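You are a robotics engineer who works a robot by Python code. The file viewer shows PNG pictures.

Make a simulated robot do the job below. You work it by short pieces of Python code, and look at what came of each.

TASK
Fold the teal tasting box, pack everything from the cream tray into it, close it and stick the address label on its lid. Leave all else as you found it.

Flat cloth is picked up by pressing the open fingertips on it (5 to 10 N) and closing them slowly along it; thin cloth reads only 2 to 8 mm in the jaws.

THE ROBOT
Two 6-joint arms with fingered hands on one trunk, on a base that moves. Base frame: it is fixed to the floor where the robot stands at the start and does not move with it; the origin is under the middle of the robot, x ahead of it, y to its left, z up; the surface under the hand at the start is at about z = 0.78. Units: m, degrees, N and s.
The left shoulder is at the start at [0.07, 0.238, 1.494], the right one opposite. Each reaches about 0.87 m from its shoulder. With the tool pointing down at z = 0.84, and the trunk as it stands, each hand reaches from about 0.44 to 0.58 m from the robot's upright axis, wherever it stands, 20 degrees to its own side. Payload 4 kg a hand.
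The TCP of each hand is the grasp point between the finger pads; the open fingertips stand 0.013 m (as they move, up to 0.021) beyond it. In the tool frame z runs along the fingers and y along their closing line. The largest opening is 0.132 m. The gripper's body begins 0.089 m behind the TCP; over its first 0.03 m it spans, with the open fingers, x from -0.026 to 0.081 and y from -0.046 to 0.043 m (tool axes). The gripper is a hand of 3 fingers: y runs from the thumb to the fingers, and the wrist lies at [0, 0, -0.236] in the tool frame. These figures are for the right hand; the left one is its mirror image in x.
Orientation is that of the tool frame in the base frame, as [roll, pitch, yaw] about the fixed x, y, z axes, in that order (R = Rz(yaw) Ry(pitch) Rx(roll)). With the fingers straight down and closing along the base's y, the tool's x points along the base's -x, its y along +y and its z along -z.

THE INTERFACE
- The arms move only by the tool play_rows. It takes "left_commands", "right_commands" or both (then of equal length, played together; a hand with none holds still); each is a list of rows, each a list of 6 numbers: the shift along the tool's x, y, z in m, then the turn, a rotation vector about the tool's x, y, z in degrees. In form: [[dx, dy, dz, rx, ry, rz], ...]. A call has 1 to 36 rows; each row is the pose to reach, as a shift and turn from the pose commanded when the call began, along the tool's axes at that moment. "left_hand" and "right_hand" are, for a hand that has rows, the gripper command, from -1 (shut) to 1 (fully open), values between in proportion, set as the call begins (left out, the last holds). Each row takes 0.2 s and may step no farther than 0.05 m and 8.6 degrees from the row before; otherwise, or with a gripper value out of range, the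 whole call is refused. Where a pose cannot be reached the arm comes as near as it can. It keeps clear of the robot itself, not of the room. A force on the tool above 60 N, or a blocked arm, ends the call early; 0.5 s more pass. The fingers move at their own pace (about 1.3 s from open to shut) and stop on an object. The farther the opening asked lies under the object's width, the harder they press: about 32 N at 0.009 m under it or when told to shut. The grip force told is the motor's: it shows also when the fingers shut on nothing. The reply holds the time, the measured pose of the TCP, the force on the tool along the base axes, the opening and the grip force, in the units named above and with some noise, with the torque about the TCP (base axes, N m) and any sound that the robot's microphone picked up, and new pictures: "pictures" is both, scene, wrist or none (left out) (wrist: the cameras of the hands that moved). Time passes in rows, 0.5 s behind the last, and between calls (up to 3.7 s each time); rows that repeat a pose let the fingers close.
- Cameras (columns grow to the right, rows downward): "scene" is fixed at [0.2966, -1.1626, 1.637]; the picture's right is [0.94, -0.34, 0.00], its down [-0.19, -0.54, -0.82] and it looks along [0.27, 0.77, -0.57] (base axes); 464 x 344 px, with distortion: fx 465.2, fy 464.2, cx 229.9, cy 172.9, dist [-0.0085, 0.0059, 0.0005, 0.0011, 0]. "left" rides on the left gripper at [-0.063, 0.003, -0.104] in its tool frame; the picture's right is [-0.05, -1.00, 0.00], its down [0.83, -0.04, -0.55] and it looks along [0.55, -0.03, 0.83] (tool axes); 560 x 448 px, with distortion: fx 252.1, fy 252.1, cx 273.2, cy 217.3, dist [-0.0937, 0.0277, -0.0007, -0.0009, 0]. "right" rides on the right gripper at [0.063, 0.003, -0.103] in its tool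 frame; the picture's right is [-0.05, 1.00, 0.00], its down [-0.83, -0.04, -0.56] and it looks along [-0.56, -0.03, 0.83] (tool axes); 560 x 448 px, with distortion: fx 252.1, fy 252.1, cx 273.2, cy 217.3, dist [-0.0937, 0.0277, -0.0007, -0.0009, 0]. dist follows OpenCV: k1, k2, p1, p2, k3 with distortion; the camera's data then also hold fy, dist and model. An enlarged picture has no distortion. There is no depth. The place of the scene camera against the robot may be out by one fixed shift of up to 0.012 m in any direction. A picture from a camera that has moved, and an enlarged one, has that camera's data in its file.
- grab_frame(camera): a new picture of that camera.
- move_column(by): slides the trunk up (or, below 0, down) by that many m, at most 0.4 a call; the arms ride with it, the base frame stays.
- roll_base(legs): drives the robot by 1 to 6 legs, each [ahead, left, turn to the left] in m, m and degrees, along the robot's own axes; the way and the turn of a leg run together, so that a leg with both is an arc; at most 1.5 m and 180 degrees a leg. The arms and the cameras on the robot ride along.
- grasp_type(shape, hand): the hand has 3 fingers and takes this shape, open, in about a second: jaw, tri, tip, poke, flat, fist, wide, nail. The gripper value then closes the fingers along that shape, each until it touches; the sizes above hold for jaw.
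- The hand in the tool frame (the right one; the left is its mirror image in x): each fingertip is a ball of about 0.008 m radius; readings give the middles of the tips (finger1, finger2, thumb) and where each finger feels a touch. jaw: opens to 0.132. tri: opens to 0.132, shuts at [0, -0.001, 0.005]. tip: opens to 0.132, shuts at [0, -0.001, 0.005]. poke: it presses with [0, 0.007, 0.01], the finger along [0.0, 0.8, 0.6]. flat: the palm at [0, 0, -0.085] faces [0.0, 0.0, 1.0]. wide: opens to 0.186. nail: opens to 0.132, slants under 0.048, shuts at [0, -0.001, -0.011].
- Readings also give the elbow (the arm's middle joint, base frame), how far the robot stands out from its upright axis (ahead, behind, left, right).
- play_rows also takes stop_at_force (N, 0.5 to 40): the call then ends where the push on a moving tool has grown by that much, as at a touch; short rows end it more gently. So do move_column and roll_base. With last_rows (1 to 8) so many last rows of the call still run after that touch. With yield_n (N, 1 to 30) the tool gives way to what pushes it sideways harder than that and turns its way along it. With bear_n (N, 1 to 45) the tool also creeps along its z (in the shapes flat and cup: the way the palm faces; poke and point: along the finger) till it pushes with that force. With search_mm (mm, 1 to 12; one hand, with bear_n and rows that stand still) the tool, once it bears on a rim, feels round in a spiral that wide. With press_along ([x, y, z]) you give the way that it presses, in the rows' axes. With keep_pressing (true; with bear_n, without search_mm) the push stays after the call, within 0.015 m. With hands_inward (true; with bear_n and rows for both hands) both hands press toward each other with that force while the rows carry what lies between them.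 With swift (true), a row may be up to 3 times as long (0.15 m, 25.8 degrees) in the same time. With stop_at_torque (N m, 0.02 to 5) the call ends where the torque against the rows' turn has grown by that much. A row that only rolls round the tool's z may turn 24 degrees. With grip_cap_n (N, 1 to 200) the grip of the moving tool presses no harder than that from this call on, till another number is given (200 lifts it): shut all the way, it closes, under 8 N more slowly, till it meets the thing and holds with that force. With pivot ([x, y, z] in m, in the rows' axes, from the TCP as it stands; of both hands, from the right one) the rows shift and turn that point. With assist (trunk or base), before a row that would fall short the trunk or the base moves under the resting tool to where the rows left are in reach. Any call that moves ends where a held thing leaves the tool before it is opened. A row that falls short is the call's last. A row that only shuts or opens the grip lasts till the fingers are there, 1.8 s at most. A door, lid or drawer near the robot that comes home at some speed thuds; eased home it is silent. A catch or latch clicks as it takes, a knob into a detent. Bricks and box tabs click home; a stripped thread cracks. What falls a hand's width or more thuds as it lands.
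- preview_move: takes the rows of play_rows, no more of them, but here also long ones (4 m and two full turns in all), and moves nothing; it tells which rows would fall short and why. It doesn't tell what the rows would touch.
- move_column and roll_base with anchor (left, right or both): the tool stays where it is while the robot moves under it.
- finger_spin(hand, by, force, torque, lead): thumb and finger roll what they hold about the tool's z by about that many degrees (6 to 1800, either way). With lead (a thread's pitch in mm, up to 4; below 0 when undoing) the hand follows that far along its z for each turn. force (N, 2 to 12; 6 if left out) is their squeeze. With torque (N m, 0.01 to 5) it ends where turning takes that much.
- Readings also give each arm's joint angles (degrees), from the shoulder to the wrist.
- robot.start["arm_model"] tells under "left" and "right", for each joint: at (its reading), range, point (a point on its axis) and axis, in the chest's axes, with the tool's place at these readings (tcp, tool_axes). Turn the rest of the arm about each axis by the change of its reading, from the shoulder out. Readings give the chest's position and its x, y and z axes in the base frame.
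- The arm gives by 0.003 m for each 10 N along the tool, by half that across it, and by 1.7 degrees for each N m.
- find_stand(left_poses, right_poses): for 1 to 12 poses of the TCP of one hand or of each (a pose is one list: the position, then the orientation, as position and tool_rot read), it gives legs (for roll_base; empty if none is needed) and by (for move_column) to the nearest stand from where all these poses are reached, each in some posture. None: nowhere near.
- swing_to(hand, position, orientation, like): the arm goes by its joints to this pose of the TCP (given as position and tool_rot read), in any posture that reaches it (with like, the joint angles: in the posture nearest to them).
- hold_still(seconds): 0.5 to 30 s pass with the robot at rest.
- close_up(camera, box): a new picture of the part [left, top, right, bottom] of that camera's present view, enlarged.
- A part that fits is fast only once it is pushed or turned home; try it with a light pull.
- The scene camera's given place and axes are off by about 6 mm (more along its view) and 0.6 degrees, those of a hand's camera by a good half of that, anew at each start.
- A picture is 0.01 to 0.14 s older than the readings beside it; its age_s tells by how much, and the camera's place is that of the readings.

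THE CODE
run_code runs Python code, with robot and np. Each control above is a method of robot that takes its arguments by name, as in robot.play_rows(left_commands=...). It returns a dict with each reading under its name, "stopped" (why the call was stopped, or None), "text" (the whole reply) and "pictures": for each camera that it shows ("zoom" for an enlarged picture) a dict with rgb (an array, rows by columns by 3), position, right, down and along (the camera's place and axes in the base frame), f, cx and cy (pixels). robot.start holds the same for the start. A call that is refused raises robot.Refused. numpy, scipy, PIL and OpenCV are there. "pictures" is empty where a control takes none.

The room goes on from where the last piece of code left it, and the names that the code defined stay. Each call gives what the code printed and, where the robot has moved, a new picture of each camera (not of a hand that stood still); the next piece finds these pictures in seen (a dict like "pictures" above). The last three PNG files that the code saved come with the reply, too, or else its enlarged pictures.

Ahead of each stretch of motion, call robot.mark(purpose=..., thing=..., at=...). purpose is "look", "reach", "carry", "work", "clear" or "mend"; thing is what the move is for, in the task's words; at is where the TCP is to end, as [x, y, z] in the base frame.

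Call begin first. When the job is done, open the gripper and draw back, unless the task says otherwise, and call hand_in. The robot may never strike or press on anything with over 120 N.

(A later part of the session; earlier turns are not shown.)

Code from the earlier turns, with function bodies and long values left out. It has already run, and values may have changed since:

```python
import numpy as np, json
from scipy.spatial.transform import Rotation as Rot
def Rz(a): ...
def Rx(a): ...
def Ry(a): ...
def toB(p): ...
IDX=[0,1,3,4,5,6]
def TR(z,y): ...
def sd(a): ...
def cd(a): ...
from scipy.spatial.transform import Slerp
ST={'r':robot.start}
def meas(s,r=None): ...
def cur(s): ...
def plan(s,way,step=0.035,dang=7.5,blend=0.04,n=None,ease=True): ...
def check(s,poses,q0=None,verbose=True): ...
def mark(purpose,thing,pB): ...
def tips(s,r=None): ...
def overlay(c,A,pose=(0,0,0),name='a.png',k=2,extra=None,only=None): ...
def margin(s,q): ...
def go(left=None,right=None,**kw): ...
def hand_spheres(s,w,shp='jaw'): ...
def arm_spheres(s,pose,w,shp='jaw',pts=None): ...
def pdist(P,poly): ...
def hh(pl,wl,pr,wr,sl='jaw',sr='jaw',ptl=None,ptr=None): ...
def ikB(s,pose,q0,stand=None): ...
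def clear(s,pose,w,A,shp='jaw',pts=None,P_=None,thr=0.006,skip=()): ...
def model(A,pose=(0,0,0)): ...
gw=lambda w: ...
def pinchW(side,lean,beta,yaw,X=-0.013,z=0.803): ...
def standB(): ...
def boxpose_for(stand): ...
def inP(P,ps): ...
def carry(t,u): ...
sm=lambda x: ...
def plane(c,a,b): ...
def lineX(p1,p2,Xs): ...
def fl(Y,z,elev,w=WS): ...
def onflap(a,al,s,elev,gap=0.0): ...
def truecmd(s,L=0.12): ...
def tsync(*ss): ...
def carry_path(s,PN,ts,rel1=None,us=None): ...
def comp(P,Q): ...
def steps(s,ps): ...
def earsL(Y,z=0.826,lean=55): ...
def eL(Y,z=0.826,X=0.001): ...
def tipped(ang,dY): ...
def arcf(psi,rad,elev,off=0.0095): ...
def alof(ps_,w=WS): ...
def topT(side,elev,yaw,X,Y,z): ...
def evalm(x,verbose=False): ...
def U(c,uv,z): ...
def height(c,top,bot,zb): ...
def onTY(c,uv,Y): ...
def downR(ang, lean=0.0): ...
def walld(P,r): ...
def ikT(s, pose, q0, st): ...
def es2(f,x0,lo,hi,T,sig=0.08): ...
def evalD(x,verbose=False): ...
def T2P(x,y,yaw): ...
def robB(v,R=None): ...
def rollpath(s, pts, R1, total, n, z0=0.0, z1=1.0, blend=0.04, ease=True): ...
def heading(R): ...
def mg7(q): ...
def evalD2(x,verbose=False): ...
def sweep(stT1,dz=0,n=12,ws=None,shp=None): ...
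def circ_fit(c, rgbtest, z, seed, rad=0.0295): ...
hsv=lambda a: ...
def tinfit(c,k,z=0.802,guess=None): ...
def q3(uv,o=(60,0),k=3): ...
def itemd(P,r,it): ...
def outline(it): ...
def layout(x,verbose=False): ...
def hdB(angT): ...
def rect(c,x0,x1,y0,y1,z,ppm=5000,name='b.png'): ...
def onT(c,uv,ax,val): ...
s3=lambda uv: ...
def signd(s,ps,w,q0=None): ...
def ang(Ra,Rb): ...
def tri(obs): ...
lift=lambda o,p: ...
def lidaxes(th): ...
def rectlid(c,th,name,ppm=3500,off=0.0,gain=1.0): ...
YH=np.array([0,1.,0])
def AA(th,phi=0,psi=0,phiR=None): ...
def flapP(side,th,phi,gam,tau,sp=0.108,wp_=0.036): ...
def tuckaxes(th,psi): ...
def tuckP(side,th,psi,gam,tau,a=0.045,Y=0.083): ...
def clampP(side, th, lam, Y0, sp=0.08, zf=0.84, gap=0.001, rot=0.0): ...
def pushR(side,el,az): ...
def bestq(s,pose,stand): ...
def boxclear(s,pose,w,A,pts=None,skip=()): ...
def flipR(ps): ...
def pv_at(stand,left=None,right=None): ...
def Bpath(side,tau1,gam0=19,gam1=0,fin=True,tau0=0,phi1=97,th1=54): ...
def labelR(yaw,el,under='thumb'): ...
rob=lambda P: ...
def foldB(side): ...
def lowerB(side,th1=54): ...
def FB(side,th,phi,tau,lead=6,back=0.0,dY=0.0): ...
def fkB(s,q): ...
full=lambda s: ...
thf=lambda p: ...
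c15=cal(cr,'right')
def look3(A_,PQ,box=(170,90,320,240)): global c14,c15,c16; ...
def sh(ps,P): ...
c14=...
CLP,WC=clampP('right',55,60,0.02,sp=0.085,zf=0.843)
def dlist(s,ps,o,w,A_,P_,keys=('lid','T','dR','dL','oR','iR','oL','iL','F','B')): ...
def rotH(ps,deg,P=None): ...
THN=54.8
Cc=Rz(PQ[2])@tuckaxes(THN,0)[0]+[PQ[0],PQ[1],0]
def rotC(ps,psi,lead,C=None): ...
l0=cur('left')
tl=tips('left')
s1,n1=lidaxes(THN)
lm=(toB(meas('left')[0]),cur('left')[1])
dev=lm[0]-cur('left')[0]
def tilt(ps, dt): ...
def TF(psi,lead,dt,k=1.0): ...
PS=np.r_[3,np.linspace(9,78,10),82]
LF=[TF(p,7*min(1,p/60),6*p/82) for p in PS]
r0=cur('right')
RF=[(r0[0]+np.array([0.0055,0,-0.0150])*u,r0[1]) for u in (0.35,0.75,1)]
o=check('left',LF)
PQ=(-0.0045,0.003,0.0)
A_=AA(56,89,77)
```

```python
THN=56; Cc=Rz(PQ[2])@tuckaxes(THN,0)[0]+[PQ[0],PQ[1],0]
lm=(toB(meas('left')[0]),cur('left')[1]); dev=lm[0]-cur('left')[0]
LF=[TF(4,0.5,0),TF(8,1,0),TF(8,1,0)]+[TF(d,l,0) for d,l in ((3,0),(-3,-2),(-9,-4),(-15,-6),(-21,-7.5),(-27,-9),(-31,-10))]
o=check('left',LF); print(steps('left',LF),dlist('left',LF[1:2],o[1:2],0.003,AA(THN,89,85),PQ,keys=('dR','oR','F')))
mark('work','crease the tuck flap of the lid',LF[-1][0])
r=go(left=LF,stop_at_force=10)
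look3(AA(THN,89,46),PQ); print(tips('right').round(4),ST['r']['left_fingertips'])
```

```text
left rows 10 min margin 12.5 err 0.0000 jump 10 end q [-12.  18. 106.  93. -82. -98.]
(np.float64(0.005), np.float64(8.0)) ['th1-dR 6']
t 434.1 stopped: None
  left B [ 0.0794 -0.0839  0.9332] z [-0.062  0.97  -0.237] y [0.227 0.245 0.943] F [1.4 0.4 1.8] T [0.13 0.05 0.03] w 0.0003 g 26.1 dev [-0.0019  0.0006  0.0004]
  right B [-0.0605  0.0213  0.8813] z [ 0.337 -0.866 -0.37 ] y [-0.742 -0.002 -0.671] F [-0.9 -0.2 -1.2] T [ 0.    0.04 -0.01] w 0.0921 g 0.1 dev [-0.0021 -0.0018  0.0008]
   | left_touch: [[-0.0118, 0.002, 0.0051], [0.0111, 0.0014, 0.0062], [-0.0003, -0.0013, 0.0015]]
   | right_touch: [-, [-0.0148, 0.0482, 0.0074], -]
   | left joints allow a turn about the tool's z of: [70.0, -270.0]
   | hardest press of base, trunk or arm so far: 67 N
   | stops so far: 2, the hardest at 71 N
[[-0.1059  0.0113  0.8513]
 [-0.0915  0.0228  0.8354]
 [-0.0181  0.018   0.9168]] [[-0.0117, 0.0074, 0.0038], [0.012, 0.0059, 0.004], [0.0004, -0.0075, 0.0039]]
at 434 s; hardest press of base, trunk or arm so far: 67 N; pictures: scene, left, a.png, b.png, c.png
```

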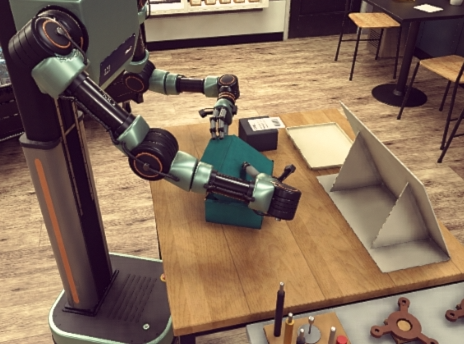

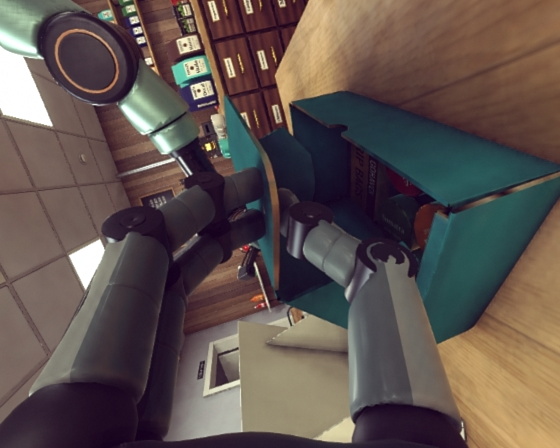

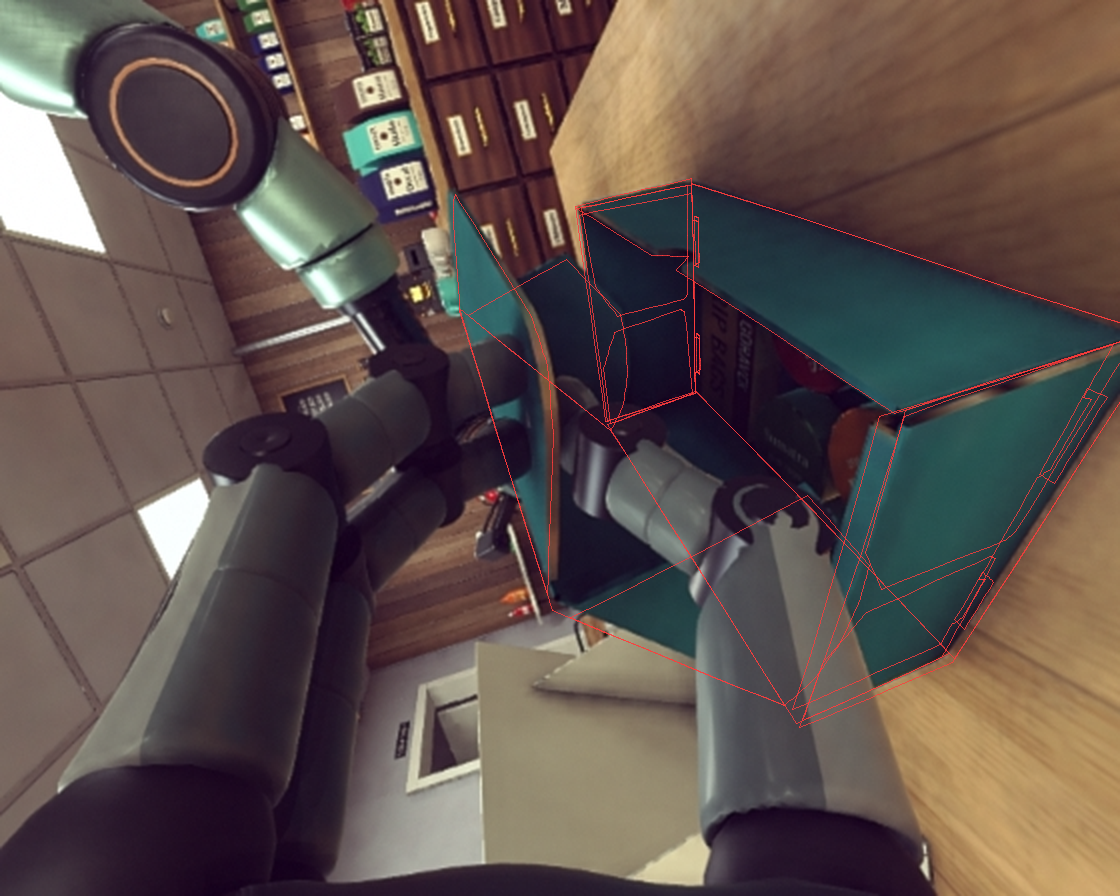

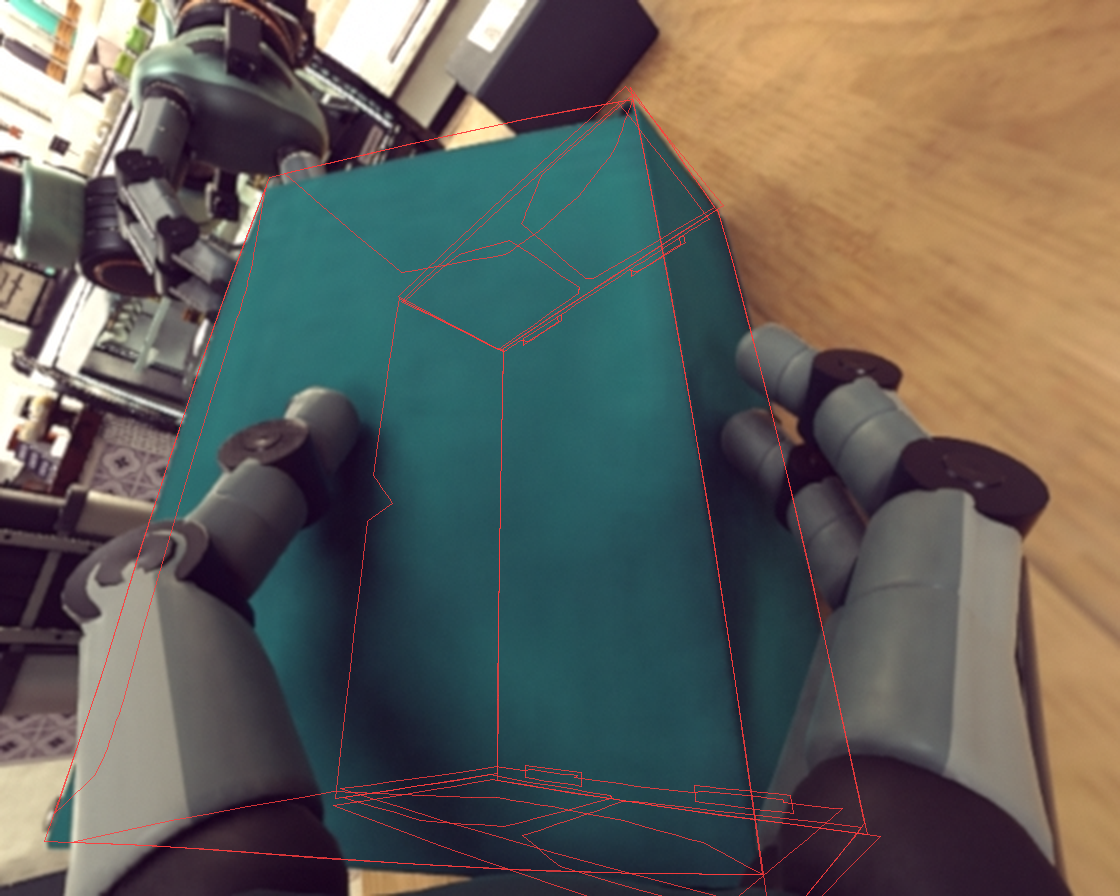

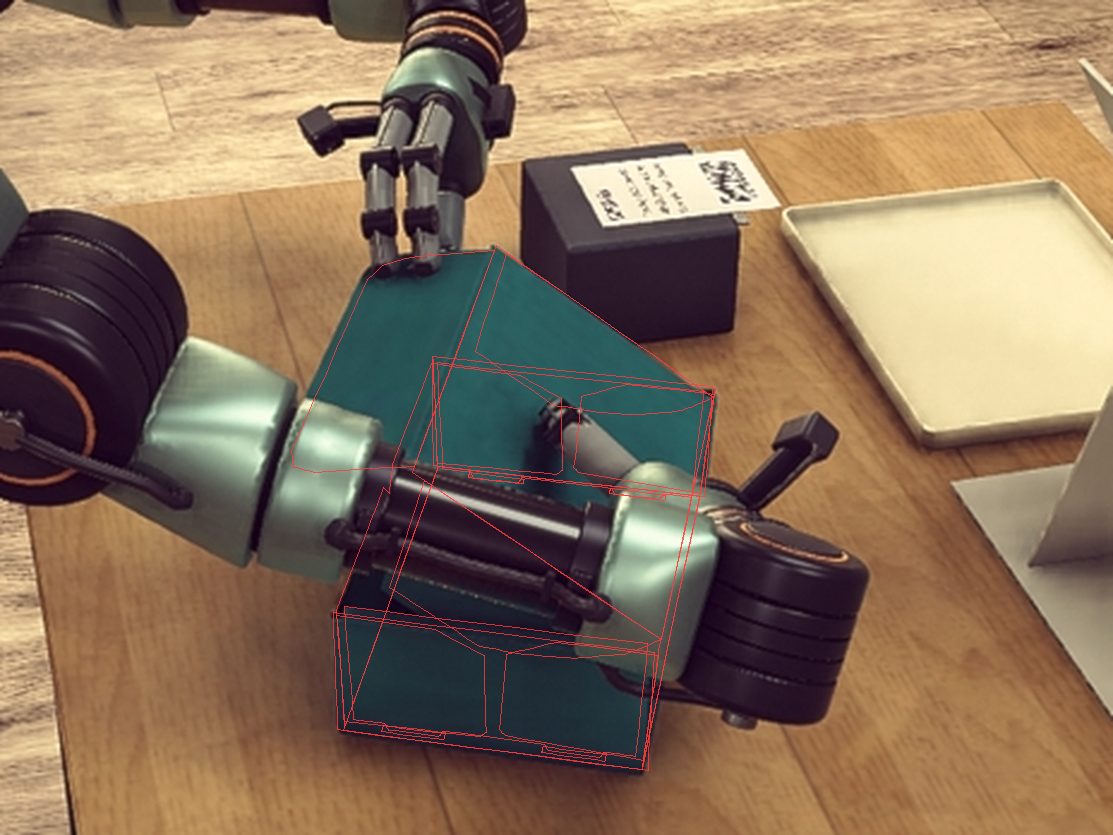

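```python
PQ=(-0.004,0.004,0.0); WPU=0.02
def pushP(th,psi,a,Yc,gam,tau,gap=0.0,psiR=None):
    C,t,m=tuckaxes(th,psi); B=C+a*t-(0.012+gap)*m+Yc*YH; R=tuckP('left',th,psi if psiR is None else psiR,gam,tau)[1]
    return inP(PQ,(B-R@[0,-WPU/2-0.009,0.004],R))
res=[]
for Yc in (-0.025,-0.04,-0.055):
  for gam in (-35,-20,0):
    for tau in (30,38,46):
        mm=99; cl_=(99,''); q=[-12,18,0,106,93,-82,-98]
        for th,psi,a in ((56.5,46,0.05),(56.5,75,0.045),(56.5,104,0.04),(69,103,0.037)):
            p=pushP(th,psi,a,Yc,gam,tau); q,e,pt=ikB('left',p,q); mm=min(mm,margin('left',q) if e<1e-3 else -99)
            n,P,r=arm_spheres('left',p,WPU,'jaw',pt); Mm=model(AA(th,89,psi),PQ); keep=np.array([x not in('thtip',) for x in n])
            for k in ('T','F','lid','oR','dR'):
                d=(pdist(P,Mm[k])-r-(0.003 if k in('T','lid') else 0.0015))[keep if k=='T' else slice(None)]
                if d.min()<cl_[0]: cl_=(d.min(),np.array(n)[keep if k=='T' else slice(None)][d.argmin()]+'-'+k+str(psi))
        print(Yc,gam,tau,'margin %.1f'%mm,'clear %.1f'%(cl_[0]*1000),cl_[1],q[IDX].round())
```

```text
-0.025 -35 30 margin -99.0 clear 3.2 th0-T46 [ -29.  -17.  123.   38.  -73. -172.]
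-0.025 -35 38 margin -99.0 clear 4.7 th0-T46 [ -35.  -23.  124.   37.  -65. -172.]
-0.025 -35 46 margin -99.0 clear 6.2 th0-T46 [ -41.  -23.  124.   37.  -56. -172.]
-0.025 -20 30 margin -99.0 clear 3.2 th0-T46 [ -29.   -7.  116.   62.  -64. -172.]
-0.025 -20 38 margin -99.0 clear 4.7 th0-T46 [ -34.  -13.  117.   59.  -57. -172.]
-0.025 -20 46 margin -99.0 clear 6.2 th0-T46 [ -39.  -20.  118.   59.  -51. -172.]
-0.025 0 30 margin -99.0 clear 3.2 th0-T46 [ -28.   -3.  102.   91.  -61. -172.]
-0.025 0 38 margin -99.0 clear 4.7 th0-T46 [ -32.   -8.  105.   89.  -54. -172.]
-0.025 0 46 margin -99.0 clear 6.2 th0-T46 [ -36.  -13.  107.   88.  -49. -172.]
-0.04 -35 30 margin -99.0 clear 3.2 th0-T46 [ -29.  -12.  123.   42.  -72. -172.]
-0.04 -35 38 margin -99.0 clear 4.7 th0-T46 [ -34.  -18.  124.   39.  -64. -172.]
-0.04 -35 46 margin -99.0 clear 6.2 th0-T46 [ -40.  -23.  124.   40.  -55. -172.]
-0.04 -20 30 margin -99.0 clear 3.2 th0-T46 [ -29.   -3.  116.   65.  -63. -172.]
-0.04 -20 38 margin -99.0 clear 4.7 th0-T46 [ -34.   -9.  118.   62.  -56. -172.]
-0.04 -20 46 margin -99.0 clear 6.2 th0-T46 [ -38.  -16.  118.   61.  -50. -172.]
-0.04 0 30 margin -99.0 clear 3.2 th0-T46 [ -28.    0.  103.   94.  -60. -172.]
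-0.04 0 38 margin -99.0 clear 4.7 th0-T46 [ -32.   -4.  106.   92.  -53. -172.]
-0.04 0 46 margin -99.0 clear 6.2 th0-T46 [ -36.  -10.  108.   91.  -48. -172.]
-0.055 -35 30 margin -99.0 clear 3.2 th0-T46 [ -28.   -7.  124.   45.  -71. -171.]
-0.055 -35 38 margin -99.0 clear 4.7 th0-T46 [ -34.  -13.  125.   42.  -62. -172.]
-0.055 -35 46 margin -99.0 clear 6.2 th0-T46 [ -39.  -20.  125.   42.  -54. -172.]
-0.055 -20 30 margin -99.0 clear 3.2 th0-T46 [ -29.    1.  116.   68.  -61. -172.]
-0.055 -20 38 margin -99.0 clear 4.7 th0-T46 [ -34.   -5.  118.   65.  -54. -172.]
-0.055 -20 46 margin -99.0 clear 6.2 th0-T46 [ -38.  -11.  118.   63.  -48. -172.]
-0.055 0 30 margin -99.0 clear 3.2 th0-T46 [ -28.    3.  102.   97.  -59. -172.]
-0.055 0 38 margin -99.0 clear 4.7 th0-T46 [ -32.   -1.  106.   95.  -52. -172.]
-0.055 0 46 margin -99.0 clear 6.2 th0-T46 [ -36.   -7.  108.   94.  -47. -172.]
at 434 s; hardest press of base, trunk or arm so far: 67 N; pictures: none, as the robot has not moved
```

```python
def oriP(el,az,roll):
    z=-np.array([cd(el)*cd(az),-cd(el)*sd(az),sd(el)]); return TR(z,[0,0,1])@Rz(roll)
def pushQ(th,psi,a,Yc,R,gap=0.0):
    C,t,m=tuckaxes(th,psi); B=C+a*t-(0.012+gap)*m+Yc*YH
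    return inP(PQ,(B-R@[0,-WPU/2-0.009,0.004],R))
STS=((56.5,44,0.05),(56.5,75,0.045),(56.5,104,0.04),(69,103,0.037)); MMs=[model(AA(th,89,psi),PQ) for th,psi,a in STS]
def evalP(Yc,Rs,idx=(0,1,2,3)):
    mm=99; cl_=(99,''); q=[-12,18,0,106,93,-82,-98]
    for i,R in zip(idx,Rs):
        th,psi,a=STS[i]; p=pushQ(th,psi,a,Yc,R); q,e,pt=ikB('left',p,q); mm=min(mm,margin('left',q) if e<1e-3 else -99)
        n,P,r=arm_spheres('left',p,WPU,'jaw',pt); Mm=MMs[i]; keep=np.array([x!='thtip' for x in n]); n=np.array(n)
        for k in ('T','F','lid'):
            kk=keep if k=='T' else slice(None); d=(pdist(P,Mm[k])-r-(0.003 if k!='F' else 0.0015))[kk]
            if d.min()<cl_[0]: cl_=(d.min(),n[kk][d.argmin()]+'-'+k+str(i))
    return mm,cl_[0]*1000,cl_[1],q
c0=cur('left')[1]; z0=c0[:,2]; print('now el,az',np.degrees(np.arcsin(-z0[2])),np.degrees(np.arctan2(z0[1],-z0[0])),'roll',np.degrees(Rot.from_matrix(oriP(np.degrees(np.arcsin(-z0[2])),np.degrees(np.arctan2(z0[1],-z0[0])),0).T@c0).as_rotvec()).round())
out=[]
for Yc in (-0.03,-0.045):
  for el in (15,22,30):
    for az in (50,58,66):
      for roll in (0,20,40,60):
        R=oriP(el,az,roll); a_=evalP(Yc,[R]*4); b_=evalP(Yc,[R]*2,(2,3)); out.append((Yc,el,az,roll,round(a_[0],1),round(a_[1],1),a_[2],round(b_[0],1),round(b_[1],1),b_[2],a_[3][IDX].round().tolist()))
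for o in sorted(out,key=lambda o:-min(o[4],o[5]*1.5))[:10]: print(o)
print()
for o in sorted(out,key=lambda o:-min(o[7],o[8]*1.5))[:8]: print(o)
```

```text
now el,az 13.809769720534495 86.47333802146007 roll [-0. -0. 14.]
(-0.045, 22, 66, 40, 9.3, np.float64(2.7), 'th0-T0', 9.3, np.float64(3.3), 'th0-T3', [-24.0, 0.0, 116.0, 66.0, -68.0, -119.0])
(-0.045, 22, 66, 60, 9.3, np.float64(2.7), 'th0-T3', 9.3, np.float64(2.7), 'th0-T3', [-25.0, 0.0, 116.0, 66.0, -68.0, -140.0])
(-0.045, 15, 58, 60, 6.3, np.float64(2.3), 'th0-T0', 7.0, np.float64(4.2), 'th0-T3', [-30.0, -2.0, 114.0, 75.0, -58.0, -148.0])
(-0.03, 22, 66, 40, 3.2, np.float64(2.7), 'th0-T0', 4.7, np.float64(3.3), 'th0-T3', [-24.0, -4.0, 116.0, 62.0, -70.0, -120.0])
(-0.03, 22, 66, 60, 3.2, np.float64(2.7), 'th0-T3', 4.7, np.float64(2.7), 'th0-T3', [-25.0, -4.0, 116.0, 63.0, -69.0, -141.0])
(-0.045, 15, 66, 60, 11.6, np.float64(1.8), 'th2-T0', 11.6, np.float64(2.6), 'th0-T3', [-25.0, 3.0, 111.0, 78.0, -64.0, -148.0])
(-0.045, 30, 66, 60, 2.6, np.float64(2.7), 'th0-T3', 4.3, np.float64(2.7), 'th0-T3', [-24.0, -4.0, 120.0, 53.0, -74.0, -133.0])
(-0.045, 30, 66, 40, 2.4, np.float64(3.4), 'th0-T3', 4.1, np.float64(3.4), 'th0-T3', [-23.0, -4.0, 121.0, 52.0, -75.0, -112.0])
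(-0.045, 22, 58, 40, 2.2, np.float64(3.0), 'th0-T0', 4.0, np.float64(4.9), 'th0-T3', [-29.0, -4.0, 119.0, 61.0, -62.0, -118.0])
(-0.03, 15, 66, 60, 7.3, np.float64(1.4), 'th2-T0', 7.8, np.float64(2.6), 'th0-T3', [-25.0, -1.0, 111.0, 74.0, -66.0, -148.0])

(-0.045, 15, 58, 40, 6.7, np.float64(0.3), 'th1-T0', 7.4, np.float64(4.7), 'th0-T2', [-30.0, -1.0, 114.0, 74.0, -58.0, -127.0])
(-0.045, 15, 58, 60, 6.3, np.float64(2.3), 'th0-T0', 7.0, np.float64(4.2), 'th0-T3', [-30.0, -2.0, 114.0, 75.0, -58.0, -148.0])
(-0.045, 22, 66, 40, 9.3, np.float64(2.7), 'th0-T0', 9.3, np.float64(3.3), 'th0-T3', [-24.0, 0.0, 116.0, 66.0, -68.0, -119.0])
(-0.03, 22, 66, 40, 3.2, np.float64(2.7), 'th0-T0', 4.7, np.float64(3.3), 'th0-T3', [-24.0, -4.0, 116.0, 62.0, -70.0, -120.0])
(-0.03, 15, 66, 40, 7.5, np.float64(-3.2), 'th2-T0', 7.9, np.float64(3.1), 'th2-F3', [-25.0, -1.0, 111.0, 74.0, -66.0, -127.0])
(-0.045, 15, 66, 40, 11.7, np.float64(-1.8), 'th2-T0', 11.7, np.float64(3.1), 'th2-F3', [-25.0, 3.0, 111.0, 77.0, -65.0, -127.0])
(-0.045, 30, 66, 40, 2.4, np.float64(3.4), 'th0-T3', 4.1, np.float64(3.4), 'th0-T3', [-23.0, -4.0, 121.0, 52.0, -75.0, -112.0])
(-0.03, 22, 66, 60, 3.2, np.float64(2.7), 'th0-T3', 4.7, np.float64(2.7), 'th0-T3', [-25.0, -4.0, 116.0, 63.0, -69.0, -141.0])
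at 434 s; hardest press of base, trunk or arm so far: 67 N; pictures: none, as the robot has not moved
```

```python
tsync(); YC=-0.036
RS=oriP(26,67,22); RE_=oriP(21,62,44)
print(evalP(YC,[RS,oriP(23.5,64.5,33),RE_,RE_]))
l0=cur('left'); e1=(l0[0]-0.036*l0[1][:,2],l0[1]); ps0=pushQ(56.5,45,0.05,YC,RS,gap=0.006)
Sx=Slerp([0,1],Rot.from_matrix([l0[1],RS])); e2=(np.array([ps0[0][0],e1[0][1]-0.002,ps0[0][2]+0.008]),Sx(0.6).as_matrix()); e3=(ps0[0]+[0,-0.015,0.006],RS)
LP=[l0]*2+plan('left',[e1,e2,e3,ps0],step=0.024,dang=8,blend=0.012); o=check('left',LP); print(len(LP),dlist('left',LP,o,WPU,AA(56.5,89,45),PQ))
r0=cur('right'); RP=[(r0[0]+np.array([-0.0008*(u<1),-0.024*u,0.0]),r0[1]) for u in (0.45,0.95,1)]; o2=check('right',RP); print(dlist('right',RP,o2,WC,AA(56.5,89,45),PQ), boxclear('right',inP((0.004,-0.004,0),RP[-1]),WC,AA(56.5,89,45),None,skip=('tip-',)))
print(hh(pushQ(69,103,0.037,YC,RE_),WPU,rotH(RP[-1],13),WC), hh(ps0,WPU,RP[-1],WC))
```

```text
(3.525880589375567, np.float64(3.140439949394515), 'th0-T0', array([ -27.141041  ,   -3.9541511 ,    0.        ,  117.0207769 ,   63.2850995 ,  -65.26953335, -124.01578649]))
left rows 11 min margin 3.3 err 0.0000 jump 11 end q [-25.  -6. 133.  54. -81. -88.]
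11 ['thtip-T 8', 'thtip-T 8', 'thtip-T 5', 'thtip-T 10', 'thtip-T 15', 'thtip-T 25', 'thtip-T 16', 'thtip-T 15', 'thtip-T 15', 'thtip-T 13', 'thtip-T 9']
right rows 3 min margin 11.5 err 0.0000 jump 3 end q [  39.   -4.   37.   61. -102.   26.]
['fatip-B -1', 'fatip-B -1', 'fatip-B -2'] (np.float64(2.9), 'fa0-B')
('thtip', 'thtip', np.float64(65.1)) ('thtip', 'thtip', np.float64(96.6))
at 434 s; hardest press of base, trunk or arm so far: 67 N; pictures: scene
```

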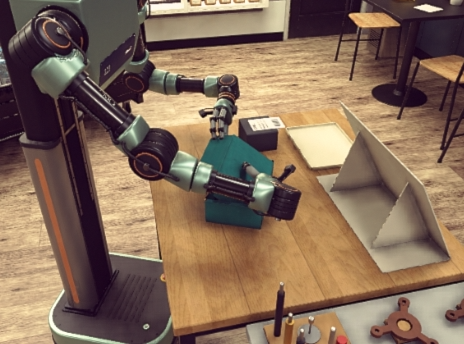

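```python
RP=[(r0[0]+np.array([dx,-0.024*u,0.0]),r0[1]) for u,dx in ((0.45,-0.002),(0.95,-0.002),(1,-0.0012))]
mark('reach','outer face of the tuck flap',ps0[0])
r=go(left=LP,right=RP,left_hand=gw(WPU),grip_cap_n=30)
look3(AA(55.5,89,45),PQ); print(tips('right').round(4),tips('left').round(4))
```

```text
t 436.8 stopped: None
  left B [ 0.0956 -0.025   0.9648] z [-0.349  0.827 -0.441] y [0.185 0.522 0.833] F [0.2 0.3 1. ] T [-0.04 -0.03  0.06] w 0.02 g 0.1 dev [0.0003 0.0004 0.0008]
  right B [-0.0587  0.0004  0.8812] z [ 0.339 -0.867 -0.366] y [-0.741 -0.006 -0.672] F [-0.8  0.1  1.5] T [-0.03 -0.04  0.01] w 0.092 g 0.0 dev [0.0011 0.0012 0.0007]
   | left_touch: [-, -, [-0.0024, -0.0571, -0.0374]]
   | right_touch: [-, [-0.0163, 0.0481, 0.0074], [-0.006, -0.0589, 0.0118]]
   | left joints allow a turn about the tool's z of: [80.0, -260.0]
   | right joints allow a turn about the tool's z of: [140.0, -200.0]
   | hardest press of base, trunk or arm so far: 67 N
   | stops so far: 2, the hardest at 71 N
[[-0.104  -0.0098  0.8512]
 [-0.0896  0.0016  0.8352]
 [-0.0163 -0.0027  0.9168]] [[ 0.108  -0.009   0.9736]
 [ 0.0857 -0.014   0.982 ]
 [ 0.0907 -0.0312  0.9469]]
at 437 s; hardest press of base, trunk or arm so far: 67 N; pictures: scene, right, left, a.png, b.png, c.png
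```

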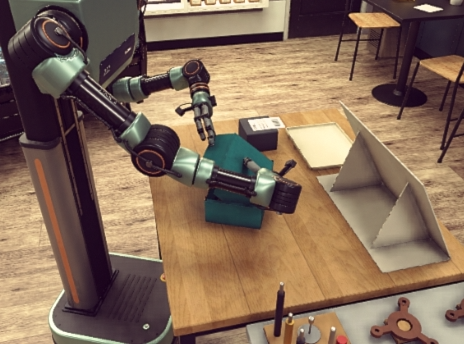

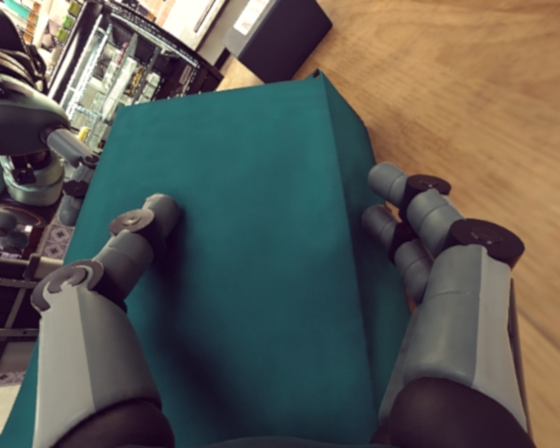

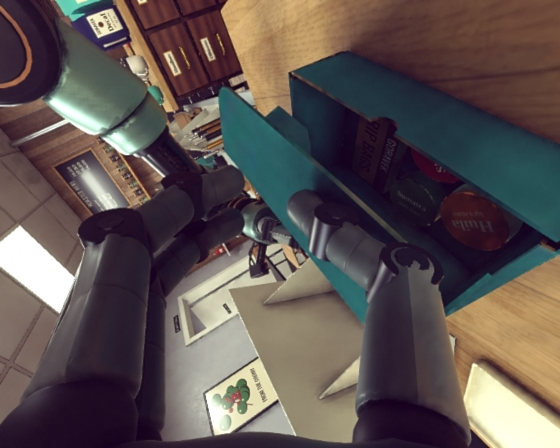

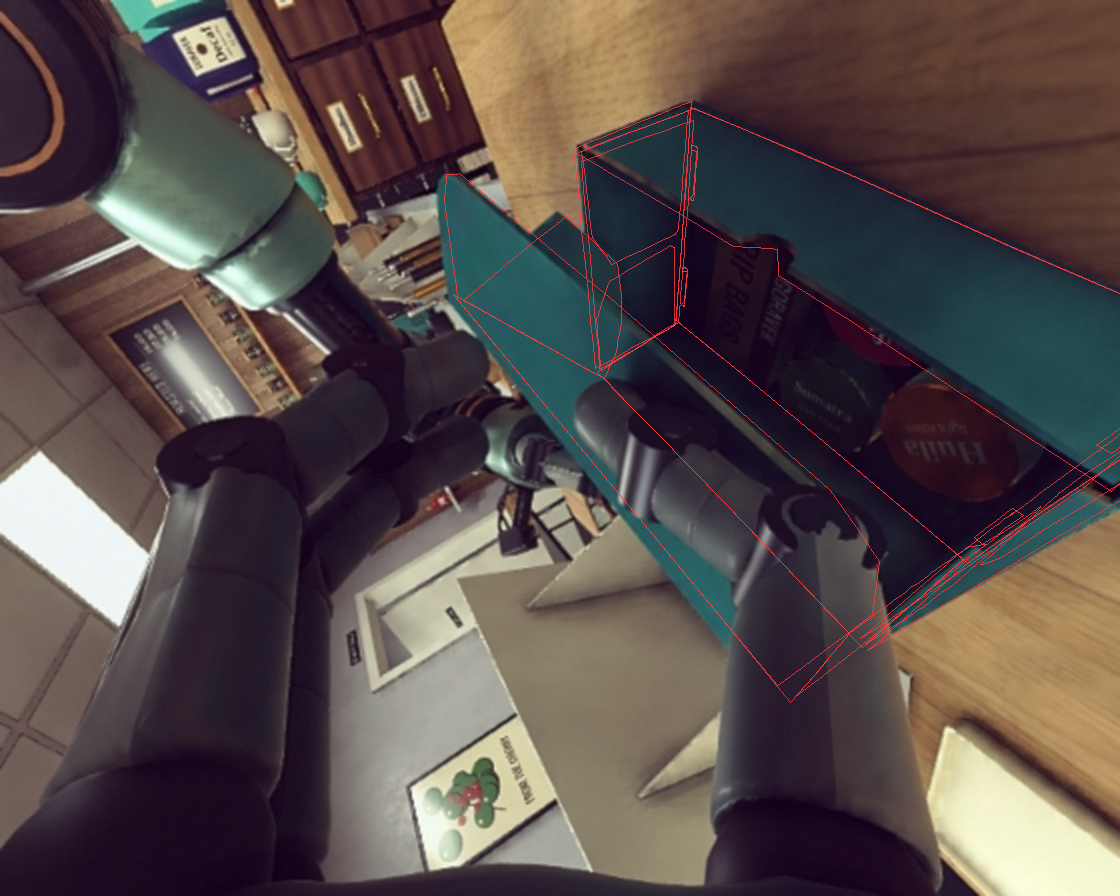

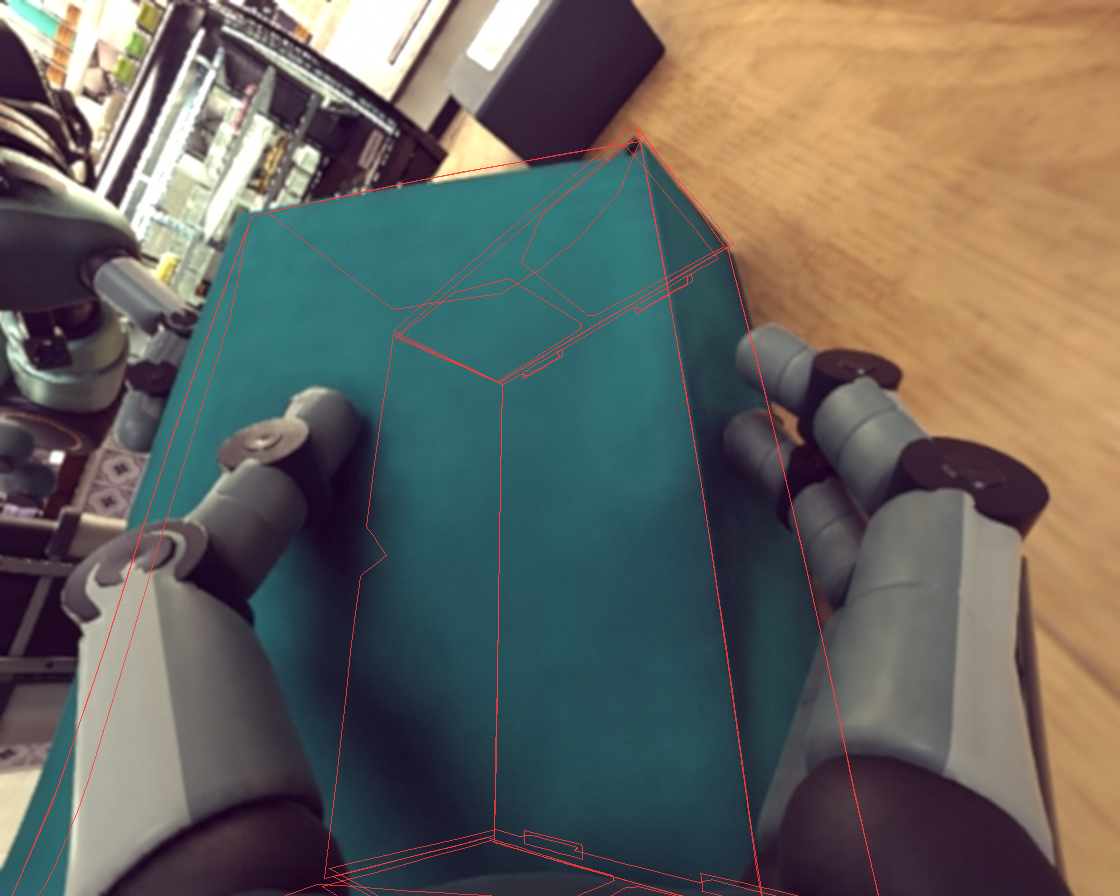

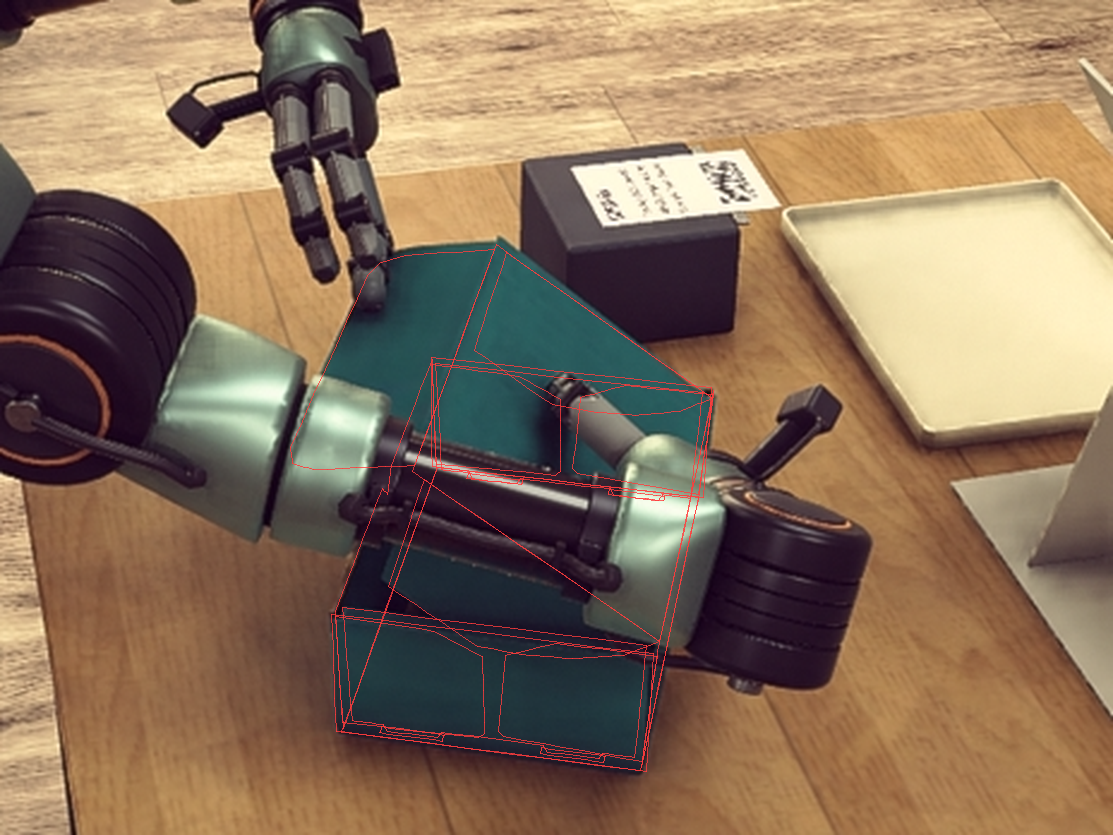

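```python
PQ=(-0.0025,0.0035,0.0)
_hs=hand_spheres
def hand_spheres(s,w,shp='jaw'):
    n,P,r=_hs(s,w,shp)
    if s=='left':
        k=np.interp(w,[0,0.02,0.06,0.132],[0.042,0.0467,0.056,0.064])
        n=n+['thK','fcK','faK']; P=np.vstack([P,[[0,-k,-0.043],[-0.012,k+0.001,-0.041],[0.012,k+0.001,-0.041]]]); r=np.r_[r,0.0128,0.012,0.012]
    return n,P,r
STS=((55,45,0.05),(55.5,75,0.045),(56,104,0.04),(69,103,0.037)); MMs=[model(AA(th,89,psi),PQ) for th,psi,a in STS]
print(evalP(YC,[RS],(0,))[:3],evalP(YC,[RE_]*2,(2,3))[:3])
for idx in ((0,),(1,),(2,3)):
  out=[]
  for el in (14,20,26,32):
    for az in (52,58,64,70):
      for roll in (10,25,40,55,70):
        R=oriP(el,az,roll); b_=evalP(YC,[R]*len(idx),idx); out.append((el,az,roll,round(b_[0],1),round(b_[1],1),b_[2]))
  print(idx,sorted(out,key=lambda o:-min(o[3],o[4]*1.2))[:6])
```

```text
(3.5126451245578156, np.float64(-4.307211556826681), 'thK-T0') (4.5262976676860545, np.float64(1.668845579338565), 'thK-F3')
(0,) [(26, 70, 70, 6.0, np.float64(4.3), 'th0-T0'), (20, 64, 70, 5.6, np.float64(2.8), 'thK-T0'), (20, 70, 70, 10.0, np.float64(1.8), 'thK-T0'), (26, 70, 55, 5.5, np.float64(1.6), 'thK-T0'), (26, 64, 70, 0.8, np.float64(4.5), 'th0-T0'), (26, 64, 55, 0.4, np.float64(2.6), 'thK-T0')]
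(1,) [(26, 64, 10, 2.8, np.float64(4.9), 'th0-T1'), (26, 70, 10, 6.5, np.float64(2.3), 'thK-T1'), (20, 58, 10, 2.5, np.float64(4.7), 'th0-T1'), (26, 64, 25, 2.1, np.float64(3.0), 'thK-T1'), (26, 64, 70, 2.1, np.float64(3.4), 'thK-T1'), (26, 64, 40, 1.8, np.float64(1.6), 'thK-T1')]
(2, 3) [(26, 64, 40, 2.8, np.float64(2.9), 'thK-T2'), (20, 58, 25, 2.6, np.float64(2.1), 'fatip-T3'), (26, 64, 25, 3.1, np.float64(1.8), 'fatip-T3'), (20, 58, 55, 1.9, np.float64(3.2), 'thK-T2'), (32, 70, 25, 1.9, np.float64(2.2), 'fatip-T3'), (26, 70, 25, 6.5, np.float64(1.5), 'thK-F3')]
at 437 s; hardest press of base, trunk or arm so far: 67 N; pictures: none, as the robot has not moved
```

```python
for Yc in (-0.044,-0.052):
  out=[]
  for el in (24,28,32,36):
    for az in (60,65,70,75):
      for roll in (30,45,60,70):
        R=oriP(el,az,roll); b_=[evalP(Yc,[R],(i,)) for i in range(4)]; out.append((el,az,roll,[round(b[0]) for b in b_],[round(b[1],1) for b in b_]))
  sc_=lambda o,I:min(min(o[3][i] for i in I),1.1*min(o[4][i] for i in I))
  for I in ((0,1,2,3),(0,1),(2,3)): print(Yc,I,[(o[:3],o[3],[float(v) for v in o[4]]) for o in sorted(out,key=lambda o:-sc_(o,I))[:3]])
```

```text
-0.044 (0, 1, 2, 3) [((32, 70, 30), [3, 4, 5, 5], [1.5, 2.9, 2.4, 1.8]), ((24, 60, 60), [2, 3, 4, 4], [3.1, 3.4, 1.7, 0.6]), ((28, 65, 45), [3, 4, 5, 5], [1.5, 2.2, 1.3, 0.5])]
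-0.044 (0, 1) [((28, 65, 70), [4, 4, 5, 6], [4.9, 3.9, -3.0, -6.0]), ((32, 70, 70), [4, 5, 5, 6], [5.4, 3.1, -6.6, -10.4]), ((28, 65, 60), [3, 4, 5, 5], [4.5, 2.7, -1.8, -3.8])]
-0.044 (2, 3) [((28, 65, 30), [3, 4, 5, 5], [-1.3, 3.2, 4.4, 4.0]), ((24, 60, 45), [2, 3, 4, 5], [-1.2, 2.6, 4.6, 4.3]), ((24, 60, 30), [2, 3, 4, 5], [-3.9, 3.4, 5.1, 3.4])]
-0.052 (0, 1, 2, 3) [((32, 65, 30), [3, 4, 4, 5], [3.4, 5.2, 4.6, 3.4]), ((32, 70, 30), [7, 7, 7, 7], [2.1, 3.1, 2.7, 2.1]), ((28, 60, 45), [2, 3, 4, 5], [3.2, 5.2, 4.8, 4.3])]
-0.052 (0, 1) [((24, 60, 70), [6, 6, 7, 7], [4.3, 4.9, 0.8, -1.2]), ((28, 65, 70), [7, 8, 8, 8], [4.9, 4.0, -2.9, -5.9]), ((24, 60, 60), [6, 6, 7, 7], [3.5, 3.6, 2.0, 0.9])]
-0.052 (2, 3) [((24, 60, 45), [6, 6, 7, 7], [0.1, 2.9, 4.7, 4.3]), ((28, 65, 30), [7, 7, 8, 8], [0.2, 3.5, 4.4, 4.0]), ((28, 60, 45), [2, 3, 4, 5], [3.2, 5.2, 4.8, 4.3])]
at 437 s; hardest press of base, trunk or arm so far: 67 N; pictures: none, as the robot has not moved
```

```python
YC=-0.050; RPU=oriP(30,63.5,42); print([evalP(YC,[RPU],(i,))[:3] for i in range(4)])
l0=cur('left'); th_=55.3; g0=pushQ(th_,45,0.051,YC,RPU,gap=0.004); Sx=Slerp([0,1],Rot.from_matrix([l0[1],RPU]))
dth=np.array([0,-WPU/2-0.009,0.004]); b0=l0[0]+l0[1]@dth; b1=g0[0]+RPU@dth
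LP=[(b0+(b1-b0)*u+[0,0,0.003*np.sin(np.pi*u)]-Sx(u).as_matrix()@dth,Sx(u).as_matrix()) for u in (0.34,0.67,1)]
LP+=[pushQ(th_,p,0.051-0.011*(p-45)/64,YC,RPU) for p in (48,56,65,74,83,92,100,105,109)]
check('left',LP); print(steps('left',LP))
mark('work','bend the tuck flap in behind the front wall',LP[-1][0])
r=go(left=LP,stop_at_force=14)
look3(AA(th_,89,104),PQ); print(tips('right').round(4),tips('left').round(4))
```

```text
[(2.412411943000552, np.float64(3.079025367046244), 'thK-T0'), (3.4802580203650377, np.float64(4.531541509702292), 'thK-T1'), (4.249730352042684, np.float64(3.978400585279992), 'thK-T2'), (4.796415704264253, np.float64(3.15136633209251), 'thK-T3')]
left rows 12 min margin 2.2 err 0.0000 jump 6 end q [ -22.   -5.  126.   50.  -77. -108.]
(np.float64(0.008), np.float64(6.5))
t 440.1 stopped: None
  left B [ 0.0702 -0.0382  0.9203] z [-0.385  0.775 -0.501] y [0.428 0.631 0.646] F [3.5 0.8 2.8] T [-0.02  0.02  0.  ] w 0.0194 g 0.1 dev [ 0.0005 -0.0006  0.    ]
  right B [-0.0617  0.0004  0.8813] z [ 0.336 -0.866 -0.371] y [-0.746 -0.004 -0.666] F [-3.1  0.5 -0.4] T [0.04 0.2  0.01] w 0.093 g 0.0 dev [-0.0019  0.0012  0.0008]
   | left_touch: [-, -, [0.0051, -0.0258, 0.0096]]
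   | right_touch: [-, [-0.015, 0.0505, 0.0072], -]
   | left joints allow a turn about the tool's z of: [60.0, -280.0]
   | hardest press of base, trunk or arm so far: 67 N
   | stops so far: 2, the hardest at 71 N
[[-0.1072 -0.0097  0.8515]
 [-0.094   0.0019  0.8347]
 [-0.0191 -0.0028  0.9166]] [[ 0.0855 -0.0225  0.9227]
 [ 0.0658 -0.0233  0.9368]
 [ 0.0605 -0.0467  0.9056]]
at 440 s; hardest press of base, trunk or arm so far: 67 N; pictures: scene, left, a.png, b.png, c.png
```

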